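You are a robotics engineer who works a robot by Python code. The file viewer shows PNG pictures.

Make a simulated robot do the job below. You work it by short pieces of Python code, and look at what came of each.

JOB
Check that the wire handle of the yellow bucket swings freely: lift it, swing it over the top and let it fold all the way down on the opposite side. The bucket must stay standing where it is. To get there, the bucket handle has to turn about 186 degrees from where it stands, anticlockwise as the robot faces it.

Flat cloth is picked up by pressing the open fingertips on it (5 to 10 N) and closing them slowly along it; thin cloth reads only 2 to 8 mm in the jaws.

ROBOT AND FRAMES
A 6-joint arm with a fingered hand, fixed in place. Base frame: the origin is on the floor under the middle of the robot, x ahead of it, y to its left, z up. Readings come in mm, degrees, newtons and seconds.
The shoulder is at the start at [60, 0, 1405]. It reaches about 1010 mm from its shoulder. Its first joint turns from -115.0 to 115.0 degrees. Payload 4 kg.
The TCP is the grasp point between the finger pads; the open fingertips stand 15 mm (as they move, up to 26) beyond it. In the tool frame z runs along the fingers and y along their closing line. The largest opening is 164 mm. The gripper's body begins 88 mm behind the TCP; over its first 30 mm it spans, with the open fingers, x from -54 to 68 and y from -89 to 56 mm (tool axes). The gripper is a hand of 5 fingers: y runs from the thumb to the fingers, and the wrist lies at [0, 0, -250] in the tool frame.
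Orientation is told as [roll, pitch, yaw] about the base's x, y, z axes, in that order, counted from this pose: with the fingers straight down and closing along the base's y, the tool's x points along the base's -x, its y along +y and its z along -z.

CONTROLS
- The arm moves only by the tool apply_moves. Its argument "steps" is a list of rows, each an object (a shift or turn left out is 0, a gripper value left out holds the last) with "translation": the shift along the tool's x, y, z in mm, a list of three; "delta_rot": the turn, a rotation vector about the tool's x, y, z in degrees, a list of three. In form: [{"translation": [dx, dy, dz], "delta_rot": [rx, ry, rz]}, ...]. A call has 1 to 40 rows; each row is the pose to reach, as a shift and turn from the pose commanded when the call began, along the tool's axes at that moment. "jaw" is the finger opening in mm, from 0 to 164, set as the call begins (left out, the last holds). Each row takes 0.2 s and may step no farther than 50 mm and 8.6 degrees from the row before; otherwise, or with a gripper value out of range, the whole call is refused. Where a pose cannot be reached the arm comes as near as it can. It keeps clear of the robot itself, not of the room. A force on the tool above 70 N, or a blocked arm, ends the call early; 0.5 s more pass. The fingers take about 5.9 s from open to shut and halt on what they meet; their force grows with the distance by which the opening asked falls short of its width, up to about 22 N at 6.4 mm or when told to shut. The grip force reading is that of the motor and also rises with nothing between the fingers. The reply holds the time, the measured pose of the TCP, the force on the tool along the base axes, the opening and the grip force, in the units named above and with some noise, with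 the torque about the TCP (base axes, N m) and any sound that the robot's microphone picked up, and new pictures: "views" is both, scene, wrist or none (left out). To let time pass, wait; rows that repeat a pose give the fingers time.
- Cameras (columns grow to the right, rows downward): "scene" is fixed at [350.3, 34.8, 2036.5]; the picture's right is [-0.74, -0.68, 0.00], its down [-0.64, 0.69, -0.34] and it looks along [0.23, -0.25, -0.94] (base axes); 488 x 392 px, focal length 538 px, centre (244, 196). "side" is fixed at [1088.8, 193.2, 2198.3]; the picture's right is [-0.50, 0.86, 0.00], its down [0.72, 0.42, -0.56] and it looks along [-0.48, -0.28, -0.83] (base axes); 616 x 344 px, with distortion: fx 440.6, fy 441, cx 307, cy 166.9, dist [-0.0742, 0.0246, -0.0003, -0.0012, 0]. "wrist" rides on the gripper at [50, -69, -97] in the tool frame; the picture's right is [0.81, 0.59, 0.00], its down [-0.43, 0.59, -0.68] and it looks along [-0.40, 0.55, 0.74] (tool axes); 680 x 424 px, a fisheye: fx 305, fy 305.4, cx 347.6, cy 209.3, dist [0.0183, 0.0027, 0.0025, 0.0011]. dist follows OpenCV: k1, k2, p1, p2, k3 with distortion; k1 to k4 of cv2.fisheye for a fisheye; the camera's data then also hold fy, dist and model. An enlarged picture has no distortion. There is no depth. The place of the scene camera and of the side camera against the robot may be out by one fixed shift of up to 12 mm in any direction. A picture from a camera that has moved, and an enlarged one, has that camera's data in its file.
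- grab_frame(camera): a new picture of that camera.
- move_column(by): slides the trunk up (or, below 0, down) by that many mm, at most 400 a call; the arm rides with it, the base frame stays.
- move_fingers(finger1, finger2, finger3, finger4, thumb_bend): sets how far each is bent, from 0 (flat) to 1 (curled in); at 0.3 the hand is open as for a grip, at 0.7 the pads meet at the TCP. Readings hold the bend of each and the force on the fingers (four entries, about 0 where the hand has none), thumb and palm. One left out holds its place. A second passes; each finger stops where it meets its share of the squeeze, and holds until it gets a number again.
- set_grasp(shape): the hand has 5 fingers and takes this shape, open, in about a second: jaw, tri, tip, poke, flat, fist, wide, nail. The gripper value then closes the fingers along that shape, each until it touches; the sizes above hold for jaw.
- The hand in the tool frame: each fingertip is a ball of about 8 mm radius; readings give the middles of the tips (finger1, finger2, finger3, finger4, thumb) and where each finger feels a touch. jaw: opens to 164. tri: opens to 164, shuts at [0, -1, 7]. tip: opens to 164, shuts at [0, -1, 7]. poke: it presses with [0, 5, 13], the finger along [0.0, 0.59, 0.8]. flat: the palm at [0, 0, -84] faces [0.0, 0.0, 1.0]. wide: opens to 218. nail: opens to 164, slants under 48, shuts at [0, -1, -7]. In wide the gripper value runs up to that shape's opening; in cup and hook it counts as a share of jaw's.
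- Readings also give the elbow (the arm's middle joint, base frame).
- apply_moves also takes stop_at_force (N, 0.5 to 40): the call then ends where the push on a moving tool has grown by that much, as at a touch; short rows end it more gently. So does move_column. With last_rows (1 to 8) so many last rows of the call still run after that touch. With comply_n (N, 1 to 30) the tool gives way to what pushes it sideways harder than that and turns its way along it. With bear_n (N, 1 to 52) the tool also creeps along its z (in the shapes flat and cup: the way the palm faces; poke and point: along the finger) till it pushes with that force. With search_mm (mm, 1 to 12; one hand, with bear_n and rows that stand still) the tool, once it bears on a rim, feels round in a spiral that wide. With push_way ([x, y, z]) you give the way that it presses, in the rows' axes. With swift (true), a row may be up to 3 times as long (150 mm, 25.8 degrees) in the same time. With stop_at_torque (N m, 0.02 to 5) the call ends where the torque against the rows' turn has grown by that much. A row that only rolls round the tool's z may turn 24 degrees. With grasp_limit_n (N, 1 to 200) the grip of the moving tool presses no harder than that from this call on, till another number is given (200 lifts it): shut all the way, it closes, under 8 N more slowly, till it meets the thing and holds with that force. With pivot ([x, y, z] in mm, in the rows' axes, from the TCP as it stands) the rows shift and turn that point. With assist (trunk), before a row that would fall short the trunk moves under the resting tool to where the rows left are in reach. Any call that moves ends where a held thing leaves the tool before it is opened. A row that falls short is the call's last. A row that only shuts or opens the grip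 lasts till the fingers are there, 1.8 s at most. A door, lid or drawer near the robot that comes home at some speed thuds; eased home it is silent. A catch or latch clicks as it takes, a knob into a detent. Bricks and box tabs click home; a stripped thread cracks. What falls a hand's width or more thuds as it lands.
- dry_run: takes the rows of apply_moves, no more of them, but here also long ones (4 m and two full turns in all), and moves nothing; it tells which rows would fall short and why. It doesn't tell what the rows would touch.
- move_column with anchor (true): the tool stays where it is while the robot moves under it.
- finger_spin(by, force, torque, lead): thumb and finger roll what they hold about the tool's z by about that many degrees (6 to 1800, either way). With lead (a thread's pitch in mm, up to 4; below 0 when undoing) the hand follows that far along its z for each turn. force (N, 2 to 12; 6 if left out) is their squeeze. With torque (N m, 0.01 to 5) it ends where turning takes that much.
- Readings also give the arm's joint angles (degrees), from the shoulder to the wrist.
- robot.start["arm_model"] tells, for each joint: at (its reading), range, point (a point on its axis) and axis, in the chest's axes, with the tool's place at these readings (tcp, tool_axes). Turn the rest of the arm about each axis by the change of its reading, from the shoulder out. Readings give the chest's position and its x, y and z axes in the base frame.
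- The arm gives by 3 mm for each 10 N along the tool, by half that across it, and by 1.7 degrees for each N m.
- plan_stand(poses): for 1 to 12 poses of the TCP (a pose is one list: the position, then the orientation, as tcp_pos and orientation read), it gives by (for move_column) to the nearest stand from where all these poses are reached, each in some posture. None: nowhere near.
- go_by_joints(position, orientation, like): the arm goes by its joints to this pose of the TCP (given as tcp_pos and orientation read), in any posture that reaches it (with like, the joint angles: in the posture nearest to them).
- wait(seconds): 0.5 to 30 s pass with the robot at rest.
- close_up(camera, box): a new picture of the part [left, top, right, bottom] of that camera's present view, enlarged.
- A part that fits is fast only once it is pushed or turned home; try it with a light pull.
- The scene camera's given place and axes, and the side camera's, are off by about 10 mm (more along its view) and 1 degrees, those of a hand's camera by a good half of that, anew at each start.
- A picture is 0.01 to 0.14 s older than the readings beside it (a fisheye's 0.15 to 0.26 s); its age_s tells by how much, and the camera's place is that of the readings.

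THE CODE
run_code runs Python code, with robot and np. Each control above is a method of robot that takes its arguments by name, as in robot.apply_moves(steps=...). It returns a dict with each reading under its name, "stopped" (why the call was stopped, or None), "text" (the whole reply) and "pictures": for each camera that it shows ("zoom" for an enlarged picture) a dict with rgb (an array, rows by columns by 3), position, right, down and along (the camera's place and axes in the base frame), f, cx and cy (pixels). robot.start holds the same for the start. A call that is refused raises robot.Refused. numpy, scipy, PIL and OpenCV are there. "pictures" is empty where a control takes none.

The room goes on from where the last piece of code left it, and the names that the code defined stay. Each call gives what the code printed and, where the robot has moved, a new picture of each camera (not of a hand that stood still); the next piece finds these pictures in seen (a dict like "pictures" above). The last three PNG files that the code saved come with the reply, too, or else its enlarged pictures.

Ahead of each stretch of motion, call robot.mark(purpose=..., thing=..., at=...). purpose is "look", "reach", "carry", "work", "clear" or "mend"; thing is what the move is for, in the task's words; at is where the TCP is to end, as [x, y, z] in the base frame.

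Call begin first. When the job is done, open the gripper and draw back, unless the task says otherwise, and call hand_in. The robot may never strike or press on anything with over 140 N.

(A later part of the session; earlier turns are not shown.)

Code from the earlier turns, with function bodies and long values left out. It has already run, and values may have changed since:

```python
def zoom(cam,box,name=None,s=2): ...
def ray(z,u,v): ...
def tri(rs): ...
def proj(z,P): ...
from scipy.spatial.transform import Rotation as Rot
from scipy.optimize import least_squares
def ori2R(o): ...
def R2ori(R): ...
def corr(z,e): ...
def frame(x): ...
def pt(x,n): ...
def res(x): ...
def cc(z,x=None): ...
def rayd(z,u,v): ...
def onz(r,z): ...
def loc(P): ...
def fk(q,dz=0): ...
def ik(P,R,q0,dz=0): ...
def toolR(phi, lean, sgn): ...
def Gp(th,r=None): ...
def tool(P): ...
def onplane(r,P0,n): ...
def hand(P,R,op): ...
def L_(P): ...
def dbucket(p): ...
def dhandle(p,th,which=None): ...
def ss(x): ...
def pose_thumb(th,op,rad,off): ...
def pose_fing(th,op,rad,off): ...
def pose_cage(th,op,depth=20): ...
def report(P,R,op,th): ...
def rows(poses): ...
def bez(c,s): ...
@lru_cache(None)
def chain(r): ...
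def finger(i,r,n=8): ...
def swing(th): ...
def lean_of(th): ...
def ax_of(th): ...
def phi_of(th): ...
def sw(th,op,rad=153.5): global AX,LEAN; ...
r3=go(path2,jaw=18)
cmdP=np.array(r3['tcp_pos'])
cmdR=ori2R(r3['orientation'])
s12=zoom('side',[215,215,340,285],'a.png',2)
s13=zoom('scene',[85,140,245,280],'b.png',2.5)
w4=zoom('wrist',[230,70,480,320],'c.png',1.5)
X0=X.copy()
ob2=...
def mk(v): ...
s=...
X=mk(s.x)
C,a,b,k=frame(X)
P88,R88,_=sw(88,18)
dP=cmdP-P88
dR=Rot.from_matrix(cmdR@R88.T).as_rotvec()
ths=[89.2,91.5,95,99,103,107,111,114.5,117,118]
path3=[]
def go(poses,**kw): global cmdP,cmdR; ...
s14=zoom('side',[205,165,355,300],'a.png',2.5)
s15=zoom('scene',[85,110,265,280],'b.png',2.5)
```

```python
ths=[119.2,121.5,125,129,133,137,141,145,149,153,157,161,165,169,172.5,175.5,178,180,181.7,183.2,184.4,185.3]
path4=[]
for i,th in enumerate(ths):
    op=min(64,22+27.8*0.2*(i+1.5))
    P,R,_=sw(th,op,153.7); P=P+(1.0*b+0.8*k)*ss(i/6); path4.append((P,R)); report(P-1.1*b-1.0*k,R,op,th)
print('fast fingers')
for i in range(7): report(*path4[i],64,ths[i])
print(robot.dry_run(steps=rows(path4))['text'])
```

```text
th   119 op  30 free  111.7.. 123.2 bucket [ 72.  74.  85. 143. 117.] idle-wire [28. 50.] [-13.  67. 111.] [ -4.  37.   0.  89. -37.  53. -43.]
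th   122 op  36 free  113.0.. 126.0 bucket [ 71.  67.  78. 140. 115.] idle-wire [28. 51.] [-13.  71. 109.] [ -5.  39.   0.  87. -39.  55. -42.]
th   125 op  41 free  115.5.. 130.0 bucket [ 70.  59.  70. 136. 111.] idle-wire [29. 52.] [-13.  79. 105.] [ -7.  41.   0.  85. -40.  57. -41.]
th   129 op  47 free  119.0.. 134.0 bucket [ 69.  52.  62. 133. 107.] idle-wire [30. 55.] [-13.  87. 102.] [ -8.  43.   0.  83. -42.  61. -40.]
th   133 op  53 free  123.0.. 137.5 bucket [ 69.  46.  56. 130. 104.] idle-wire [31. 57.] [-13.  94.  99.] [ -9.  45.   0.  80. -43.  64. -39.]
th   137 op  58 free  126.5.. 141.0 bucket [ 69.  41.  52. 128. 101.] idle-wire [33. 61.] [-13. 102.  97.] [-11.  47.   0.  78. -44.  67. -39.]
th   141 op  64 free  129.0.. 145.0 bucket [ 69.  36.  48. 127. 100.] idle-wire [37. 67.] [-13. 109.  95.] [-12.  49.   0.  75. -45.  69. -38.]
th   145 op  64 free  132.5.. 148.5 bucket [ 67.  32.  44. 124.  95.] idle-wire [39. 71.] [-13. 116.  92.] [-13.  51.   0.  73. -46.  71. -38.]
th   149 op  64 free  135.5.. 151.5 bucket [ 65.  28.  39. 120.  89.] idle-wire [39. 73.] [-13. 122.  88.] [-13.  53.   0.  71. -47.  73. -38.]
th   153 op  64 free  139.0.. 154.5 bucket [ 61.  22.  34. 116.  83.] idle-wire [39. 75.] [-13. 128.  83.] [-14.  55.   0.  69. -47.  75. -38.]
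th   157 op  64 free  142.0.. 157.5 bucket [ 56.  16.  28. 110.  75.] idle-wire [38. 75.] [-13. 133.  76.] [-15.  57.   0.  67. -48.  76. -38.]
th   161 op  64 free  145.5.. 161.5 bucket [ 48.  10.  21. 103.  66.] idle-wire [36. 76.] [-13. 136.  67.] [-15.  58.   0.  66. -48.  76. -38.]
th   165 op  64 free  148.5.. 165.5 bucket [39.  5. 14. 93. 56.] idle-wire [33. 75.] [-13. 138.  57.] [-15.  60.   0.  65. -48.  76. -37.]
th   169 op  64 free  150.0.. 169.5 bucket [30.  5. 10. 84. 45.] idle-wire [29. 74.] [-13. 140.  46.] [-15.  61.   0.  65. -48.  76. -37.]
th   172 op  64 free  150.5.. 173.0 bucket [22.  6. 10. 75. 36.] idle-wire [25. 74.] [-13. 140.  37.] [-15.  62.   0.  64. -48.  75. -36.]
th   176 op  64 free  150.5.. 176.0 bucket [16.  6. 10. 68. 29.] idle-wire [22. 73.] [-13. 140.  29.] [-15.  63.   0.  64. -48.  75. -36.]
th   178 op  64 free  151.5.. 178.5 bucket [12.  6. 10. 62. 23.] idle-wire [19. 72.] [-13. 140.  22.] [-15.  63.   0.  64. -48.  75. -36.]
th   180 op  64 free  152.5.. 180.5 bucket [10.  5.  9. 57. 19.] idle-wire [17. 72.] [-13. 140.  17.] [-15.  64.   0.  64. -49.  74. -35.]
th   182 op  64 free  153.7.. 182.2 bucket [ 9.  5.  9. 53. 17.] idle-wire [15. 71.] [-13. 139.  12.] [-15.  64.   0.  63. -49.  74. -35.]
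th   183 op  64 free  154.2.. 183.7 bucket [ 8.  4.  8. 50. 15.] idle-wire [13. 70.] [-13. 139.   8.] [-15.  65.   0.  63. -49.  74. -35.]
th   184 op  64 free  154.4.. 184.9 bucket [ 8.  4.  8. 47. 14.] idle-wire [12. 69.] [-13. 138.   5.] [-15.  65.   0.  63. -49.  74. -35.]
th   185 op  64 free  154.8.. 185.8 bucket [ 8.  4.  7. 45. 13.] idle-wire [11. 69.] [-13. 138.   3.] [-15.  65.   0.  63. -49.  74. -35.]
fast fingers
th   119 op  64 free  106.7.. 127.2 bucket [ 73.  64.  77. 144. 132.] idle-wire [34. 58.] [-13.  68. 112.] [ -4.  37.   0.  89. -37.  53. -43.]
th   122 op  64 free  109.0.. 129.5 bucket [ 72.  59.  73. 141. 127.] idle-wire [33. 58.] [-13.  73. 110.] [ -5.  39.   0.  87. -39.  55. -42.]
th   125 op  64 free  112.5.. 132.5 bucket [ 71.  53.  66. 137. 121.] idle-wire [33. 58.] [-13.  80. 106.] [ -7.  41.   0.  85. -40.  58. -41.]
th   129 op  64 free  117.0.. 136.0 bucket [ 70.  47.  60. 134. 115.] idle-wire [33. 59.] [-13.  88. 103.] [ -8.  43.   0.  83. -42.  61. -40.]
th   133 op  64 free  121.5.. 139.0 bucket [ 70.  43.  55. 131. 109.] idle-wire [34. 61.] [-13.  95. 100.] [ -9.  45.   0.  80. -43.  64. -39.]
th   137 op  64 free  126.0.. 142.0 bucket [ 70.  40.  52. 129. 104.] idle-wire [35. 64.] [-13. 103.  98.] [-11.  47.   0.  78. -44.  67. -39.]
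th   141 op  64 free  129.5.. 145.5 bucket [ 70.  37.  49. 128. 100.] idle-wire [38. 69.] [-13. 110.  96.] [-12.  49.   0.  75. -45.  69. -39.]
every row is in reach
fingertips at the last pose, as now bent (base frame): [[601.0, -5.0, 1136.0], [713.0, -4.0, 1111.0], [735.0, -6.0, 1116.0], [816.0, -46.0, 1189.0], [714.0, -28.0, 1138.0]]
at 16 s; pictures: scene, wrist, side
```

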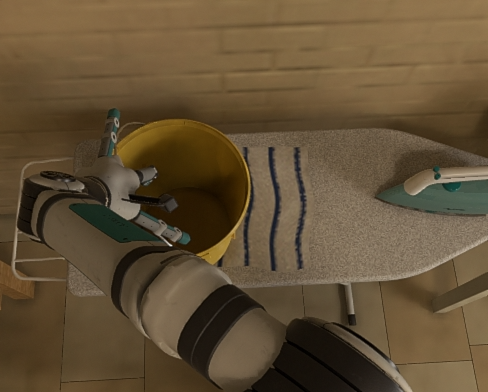

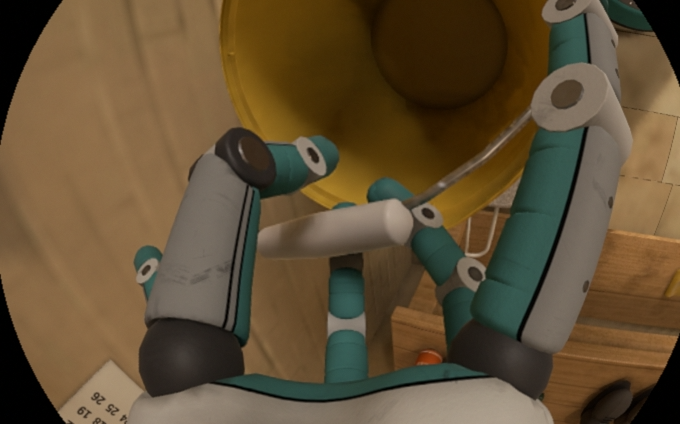

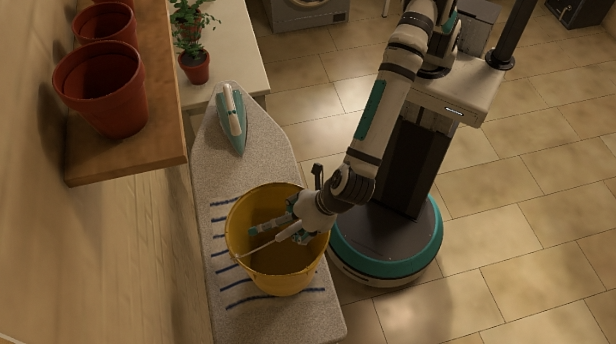

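```python
robot.mark(purpose='work',thing='wire handle of the yellow bucket',at=path4[-1][0].round(0).tolist())
r5=go(path4,jaw=64)
s16=zoom('side',[205,165,385,320],'a.png',2.5); s16['cam']=1
w5=zoom('wrist',[230,70,480,320],'b.png',1.5); w5['cam']=2
print((proj(cc(s16),np.array([pt(X,n) for n in('n0','n1','n4','pf')]))*2.5).round())
for th in (180,183,186):
    x=X.copy();x[8]=th
    print(th,(proj(cc(s16),np.array([pt(x,n) for n in('gn','gf')]))*2.5).round().tolist(),(proj(cc(w5),np.array([pt(x,n) for n in('gn','gf')]))*1.5).round().tolist())
```

```text
time: 20.4
tcp_pos: [718.4, -10.1, 1128.3]
orientation: [-46.6, -13.4, -10.8]
contact_force: [-0.1, -0.1, 0.2]
wrist_torque: [0.01, 0.01, -0.03]
finger_gap: 63.4
grip_force: 0.0
shape: tri
bend: [0.0, 0.55, 0.54, 0.0, 0.55]
finger forces: [0.0, 0.0, 0.0, 0.1, 0.0, 0.0]
fingertips: [[112.6, -35.7, -11.5], [22.8, 32.0, 7.4], [-23.5, 33.3, 7.5], [-112.3, -37.3, -11.1], [-0.9, -40.0, 7.0]]
joint angles: [-15.0, 64.5, 0.0, 64.6, -49.0, 73.2, -33.8]
elbow: [386.1, 85.6, 1523.1]
joints allow a turn about the tool's z of: [200.0, -130.0]
trunk travel left (down, up): [-933.0, 57.0]
chest position: [3.1, 2.2, 1404.0]
chest axes: [[1.0, 0.0, -0.0023], [0.0, 1.0, -0.0015], [0.0023, 0.0015, 1.0]]
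err [-1.13 -1.31 -2.24] [-0.01 -0.09 -0.18]
side (346, 616, 3) 974.0 334.6 4.1
wrist (680, 680, 3) 729.3 317.2 383.2
[[528. 150.]
 [392. 371.]
 [954. 324.]
 [412. 521.]]
180 [[922.0, 543.0], [777.0, 642.0]] [[672.0, 548.0], [212.0, 654.0]]
183 [[921.0, 549.0], [777.0, 647.0]] [[702.0, 538.0], [249.0, 643.0]]
186 [[920.0, 554.0], [777.0, 652.0]] [[729.0, 527.0], [284.0, 631.0]]
at 20 s; pictures: scene, wrist, side, a.png, b.png
```

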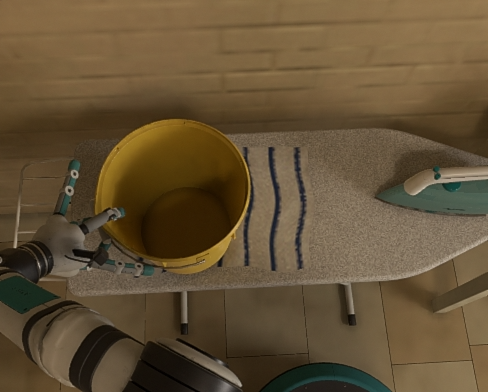

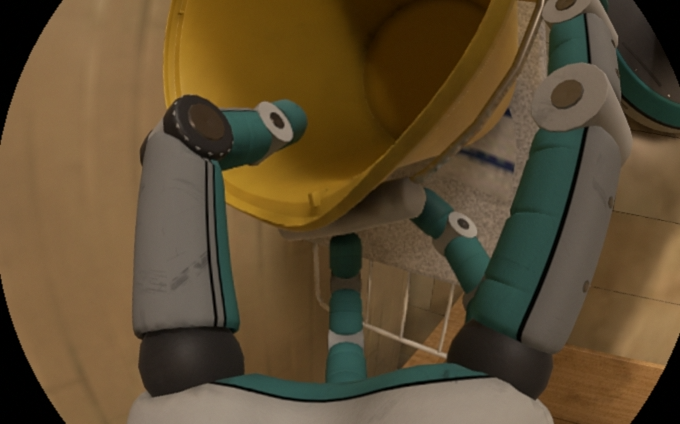

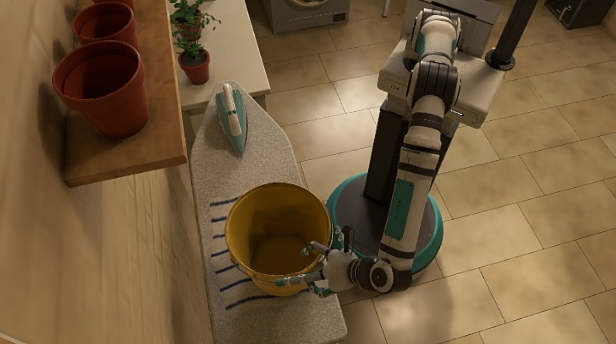

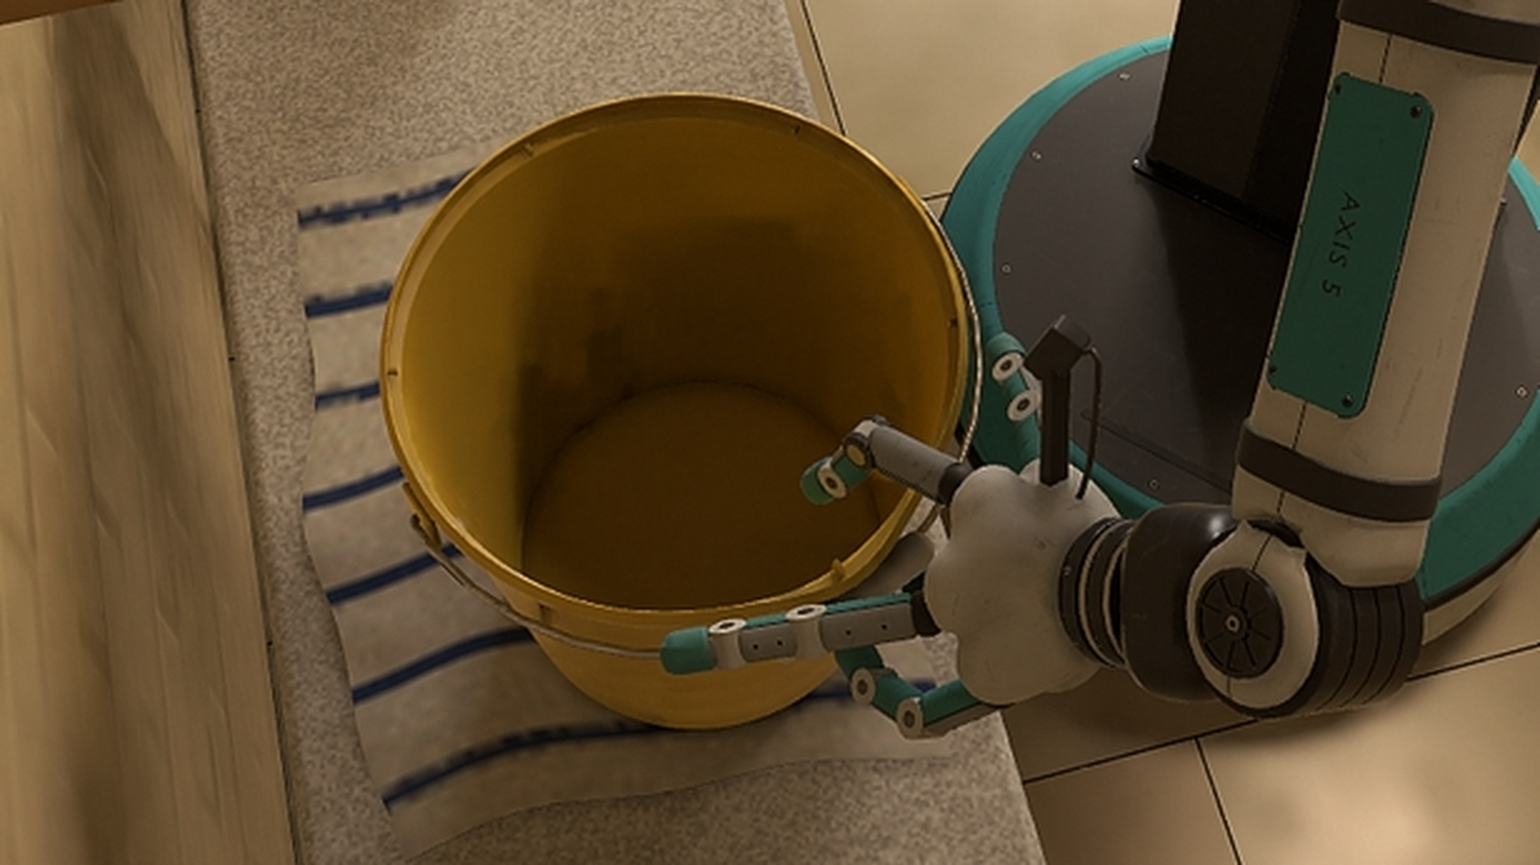

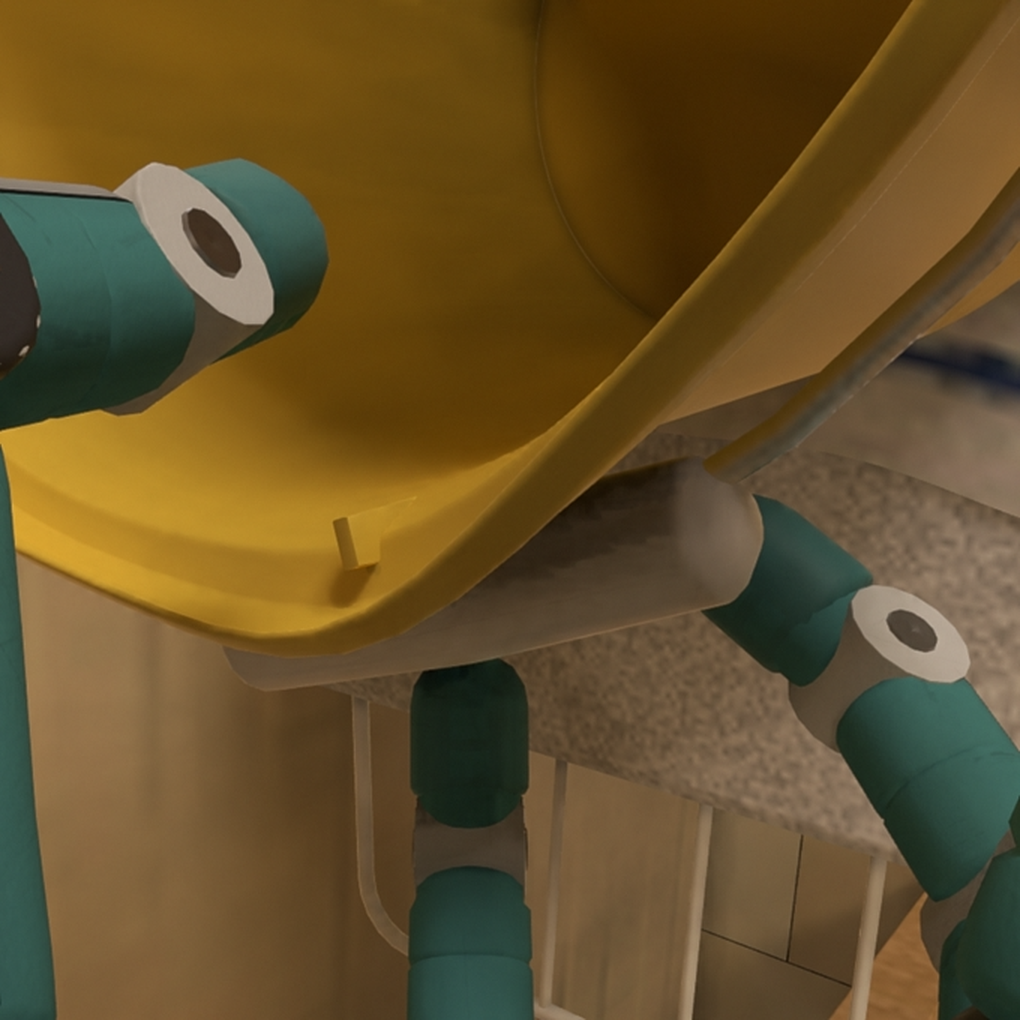

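```python
Pe=cmdP+95*b-45*a+85*k
ctrl=[cmdP,cmdP+60*b-8*a+0*k,Pe-45*k-5*b+15*a,Pe]
rv=Rot.from_matrix(toolR(-30,22,1)@cmdR.T).as_rotvec()
N=15
path5=[(bez(ctrl,ss(i/N)),Rot.from_rotvec(rv*ss(i/N)).as_matrix()@cmdR) for i in range(1,N+1)]
ok=True
for i,(P,R) in enumerate(path5):
    out=[]
    for op in (64,min(164,64+30*.2*(i+2))):
        H=[L_(h) for h in hand(P,R,op)]; out+=[min(dbucket(h).min() for h in H),min(dhandle(h,183).min() for h in H)]
    q,_=ik(P,R,r5['joint angles']); print(np.round(out),q.round()); ok&=min(out)>3
d=robot.dry_run(steps=rows(path5))['text']; print(d)
assert ok and 'every row is in reach' in d
robot.mark(purpose='clear',thing='wire handle of the yellow bucket',at=Pe.round(0).tolist())
r6=go(path5,jaw=164)
s17=zoom('side',[205,165,385,320],'a.png',2.5); s17['cam']=1
s18=zoom('scene',[80,110,265,285],'b.png',2.5); s18['cam']=0
x=X.copy();x[8]=183
print((proj(cc(s17),np.array([pt(x,n) for n in('n0','n1','n4','pf','gn','gf')]))*2.5).round())
print((proj(cc(s18),np.array([pt(x,n) for n in('n0','n1','n2','pn','gn','gf')]))*2.5).round())
```

```text
[ 7.  5. 10.  9.] [-15.  65.   0.  63. -49.  74. -35.]
[ 5.  9. 14. 12.] [-16.  65.   0.  62. -48.  74. -35.]
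[ 0. 15. 11. 18.] [-16.  66.   0.  62. -47.  74. -35.]
[ 1. 21. 12. 26.] [-17.  65.   0.  61. -47.  74. -35.]
[ 5. 23. 17. 36.] [-18.  65.   0.  61. -46.  74. -34.]
[14. 29. 23. 41.] [-18.  64.   0.  61. -45.  73. -34.]
[27. 39. 32. 50.] [-19.  63.   0.  61. -44.  73. -34.]
[40. 51. 43. 60.] [-20.  61.   0.  62. -43.  72. -34.]
[53. 63. 55. 72.] [-20.  60.   0.  64. -42.  72. -33.]
[65. 74. 67. 83.] [-21.  58.   0.  65. -41.  71. -33.]
[75. 85. 78. 94.] [-21.  56.   0.  67. -41.  70. -33.]
[ 84.  94.  87. 104.] [-21.  54.   0.  68. -40.  70. -33.]
[ 90. 101.  95. 111.] [-21.  53.   0.  69. -40.  69. -32.]
[ 95. 105. 100. 117.] [-21.  52.   0.  70. -39.  69. -32.]
[ 96. 107. 102. 120.] [-21.  51.   0.  70. -39.  69. -32.]
every row is in reach
fingertips at the last pose, as now bent (base frame): [[599.0, 96.0, 1204.0], [709.0, 121.0, 1185.0], [752.0, 112.0, 1200.0], [807.0, 48.0, 1278.0], [704.0, 59.0, 1228.0]]
Traceback (most recent call last):
  File "code23", line 14, in <module>
    assert ok and 'every row is in reach' in d
           ^^^^^^^^^^^^^^^^^^^^^^^^^^^^^^^^^^^
AssertionError
at 20 s; pictures: scene, wrist, side
```

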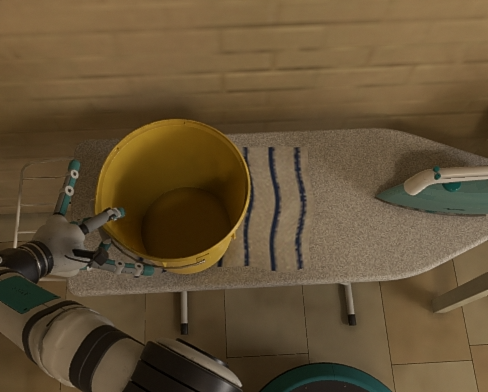

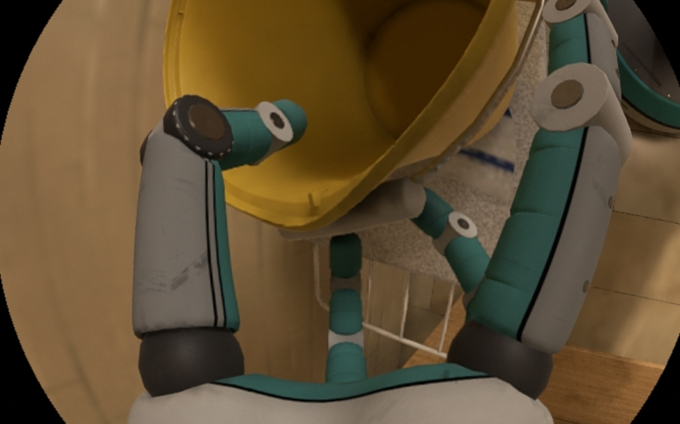

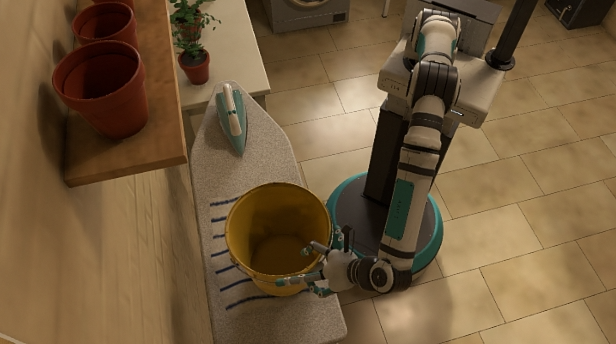

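```python
ctrl=[cmdP,cmdP+42*b-6*a+21*k,Pe-35*k-18*b+18*a,Pe]
path5=[(bez(ctrl,ss(i/N)),Rot.from_rotvec(rv*ss(i/N)).as_matrix()@cmdR) for i in range(1,N+1)]
ok=True
for i,(P,R) in enumerate(path5):
    out=[]
    for op in (64,min(164,64+30*.2*(i+2))):
        H=[L_(h) for h in hand(P,R,op)]; out+=[min(dbucket(h).min() for h in H),min(dhandle(h,183).min() for h in H)]
    print(np.round(out),end=' '); ok&=min(out)>3
d=robot.dry_run(steps=rows(path5))['text']; print(d)
assert ok and 'every row is in reach' in d
robot.mark(purpose='clear',thing='wire handle of the yellow bucket',at=Pe.round(0).tolist())
r6=go(path5,jaw=164)
s17=zoom('side',[205,165,385,320],'a.png',2.5); s17['cam']=1
s18=zoom('scene',[80,110,265,285],'b.png',2.5); s18['cam']=0
x=X.copy();x[8]=183
print((proj(cc(s17),np.array([pt(x,n) for n in('n0','n1','n4','pf','gn','gf')]))*2.5).round())
print((proj(cc(s18),np.array([pt(x,n) for n in('n0','n1','n2','pn','gn','gf')]))*2.5).round())
```

```text
[ 6.  4. 10.  9.] [ 9.  5. 13. 13.] [ 7.  8. 18. 18.] [10. 14. 21. 26.] [15. 24. 27. 36.] [22. 35. 35. 47.] [31. 48. 43. 59.] [42. 57. 52. 71.] [54. 67. 62. 80.] [65. 77. 72. 89.] [75. 87. 81. 98.] [ 84.  95.  89. 106.] [ 90. 101.  95. 113.] [ 95. 105. 100. 117.] [ 96. 107. 102. 120.] every row is in reach
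fingertips at the last pose, as now bent (base frame): [[599.0, 96.0, 1204.0], [709.0, 121.0, 1185.0], [752.0, 112.0, 1200.0], [807.0, 48.0, 1278.0], [704.0, 59.0, 1228.0]]
time: 24.0
tcp_pos: [716.3, 95.0, 1214.2]
orientation: [-32.2, -19.0, -12.9]
contact_force: [0.1, 0.4, 0.3]
wrist_torque: [0.02, 0.02, 0.01]
finger_gap: 162.5
grip_force: 0.2
shape: tri
bend: [0.0, 0.3, 0.3, 0.0, 0.3]
finger forces: [0.0, 0.0, 0.0, 0.0, 0.0, 0.0]
fingertips: [[112.6, -35.7, -11.5], [52.9, 73.5, 5.1], [-53.6, 72.7, 5.9], [-112.3, -37.3, -11.1], [0.1, -89.6, 6.7]]
joint angles: [-21.1, 50.6, 0.0, 71.5, -39.8, 68.3, -31.8]
elbow: [337.2, 109.5, 1599.3]
joints allow a turn about the tool's z of: [200.0, -140.0]
trunk travel left (down, up): [-933.0, 57.0]
chest position: [2.8, 2.6, 1404.1]
chest axes: [[1.0, 0.0, -0.0021], [0.0, 1.0, -0.0017], [0.0021, 0.0017, 1.0]]
err [-1.29 -1.39 -1.34] [-0.28 -0.01 -0.12]
side (346, 616, 3) 974.0 334.6 4.1
scene (392, 488, 3) 1206.3 404.2 192.6
[[528. 150.]
 [392. 371.]
 [954. 324.]
 [412. 521.]
 [921. 549.]
 [777. 647.]]
[[994. 287.]
 [677.  73.]
 [304. 215.]
 [787. 845.]
 [246. 732.]
 [167. 515.]]
at 24 s; pictures: scene, wrist, side, a.png, b.png
```

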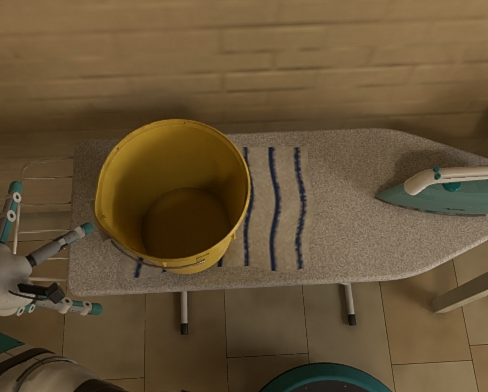

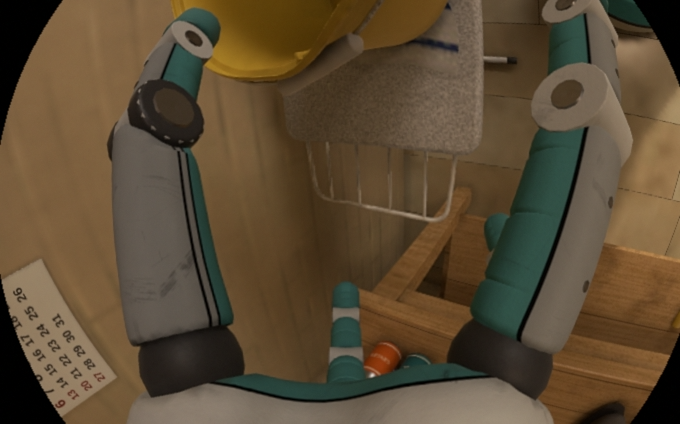

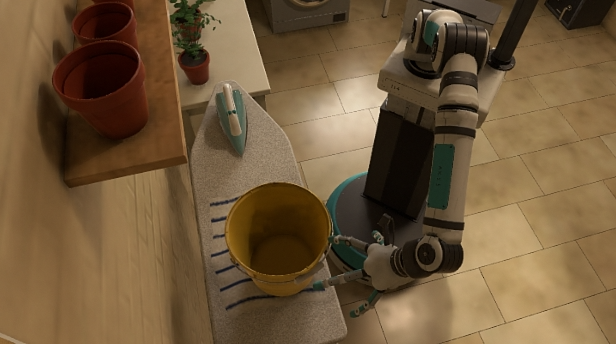

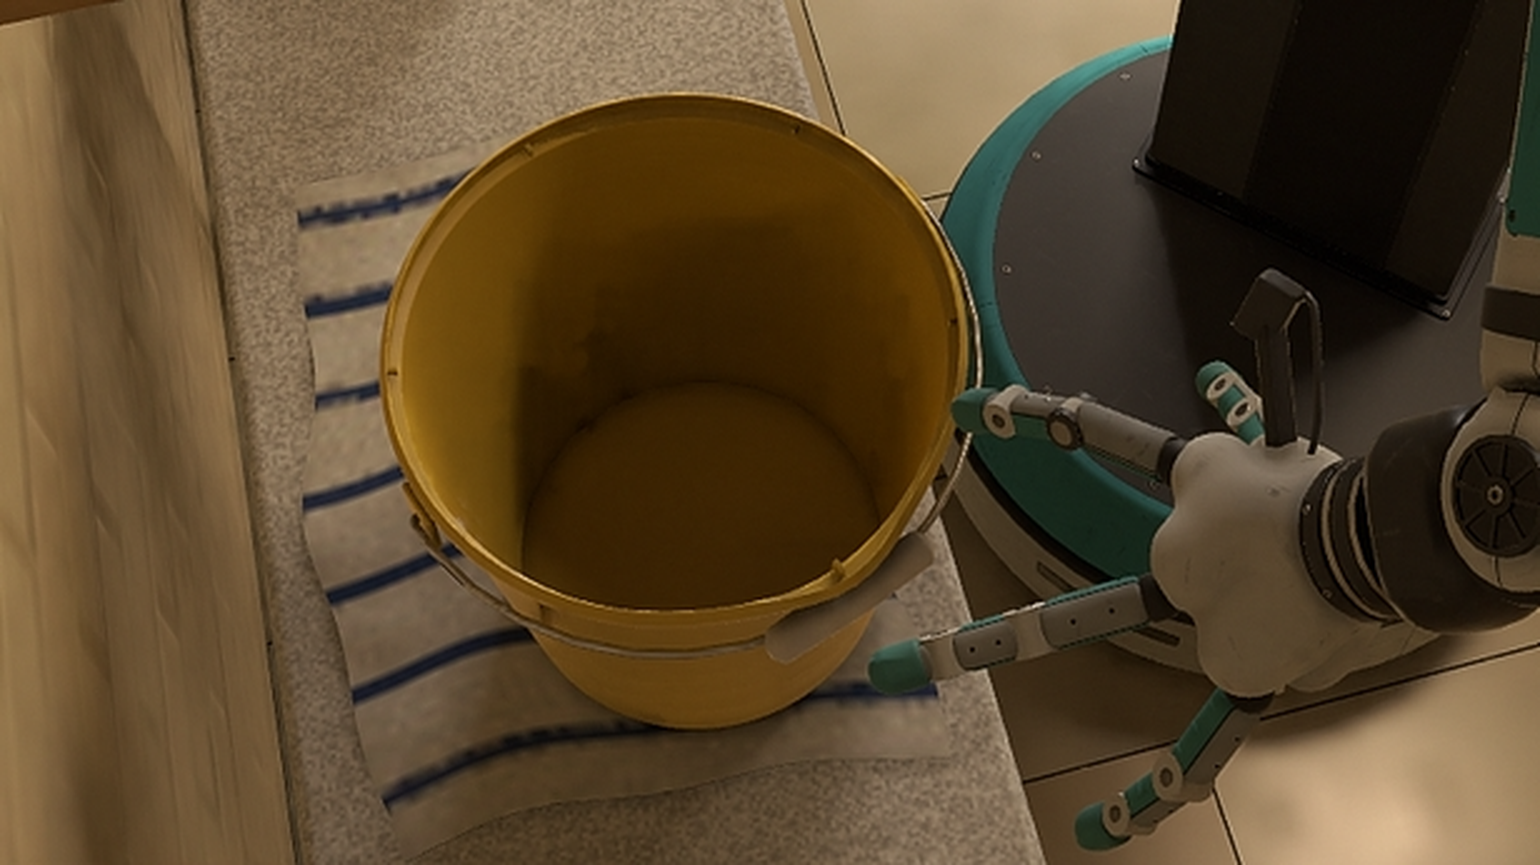

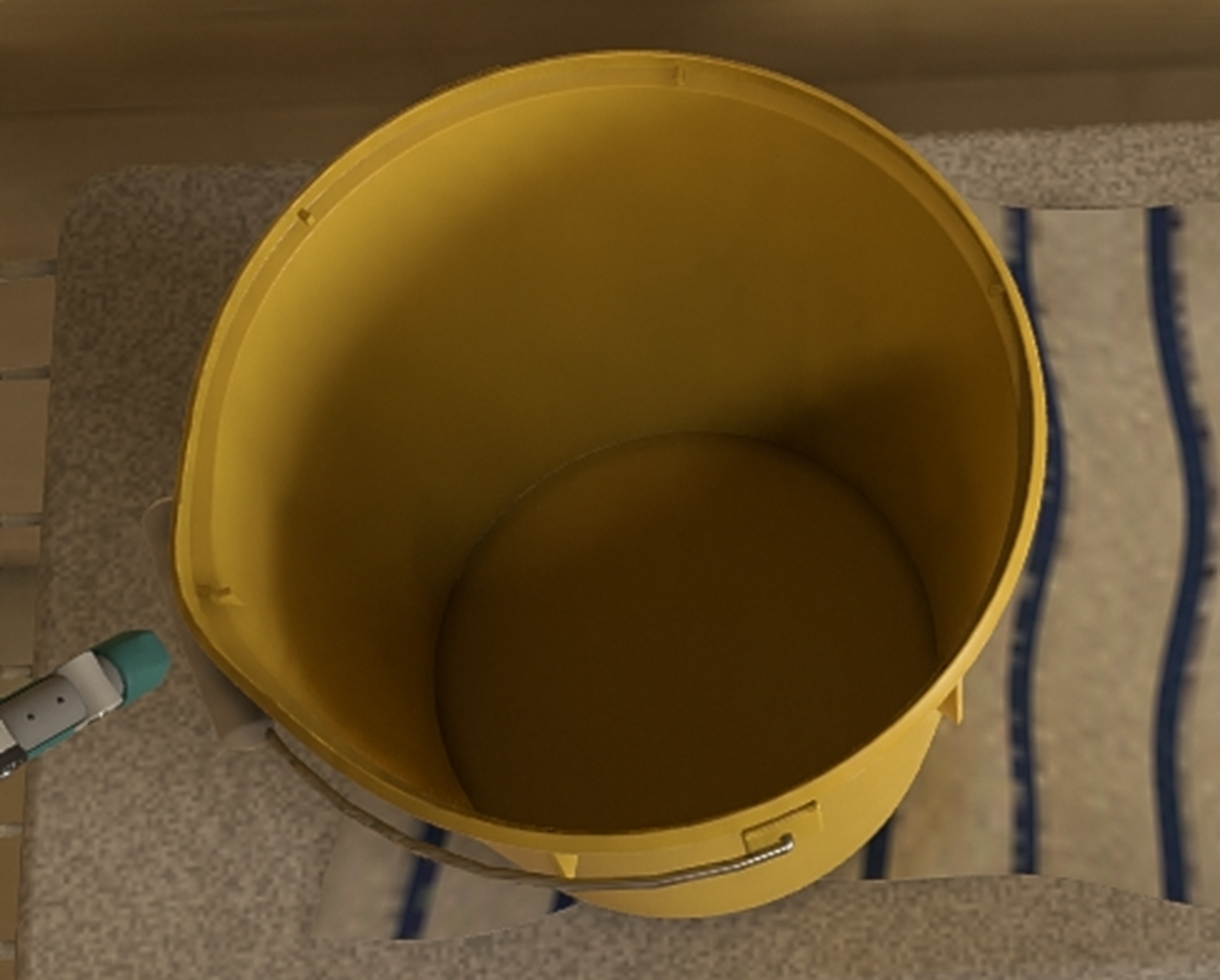

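Request:
hand_in()

```text
Handed in.
```

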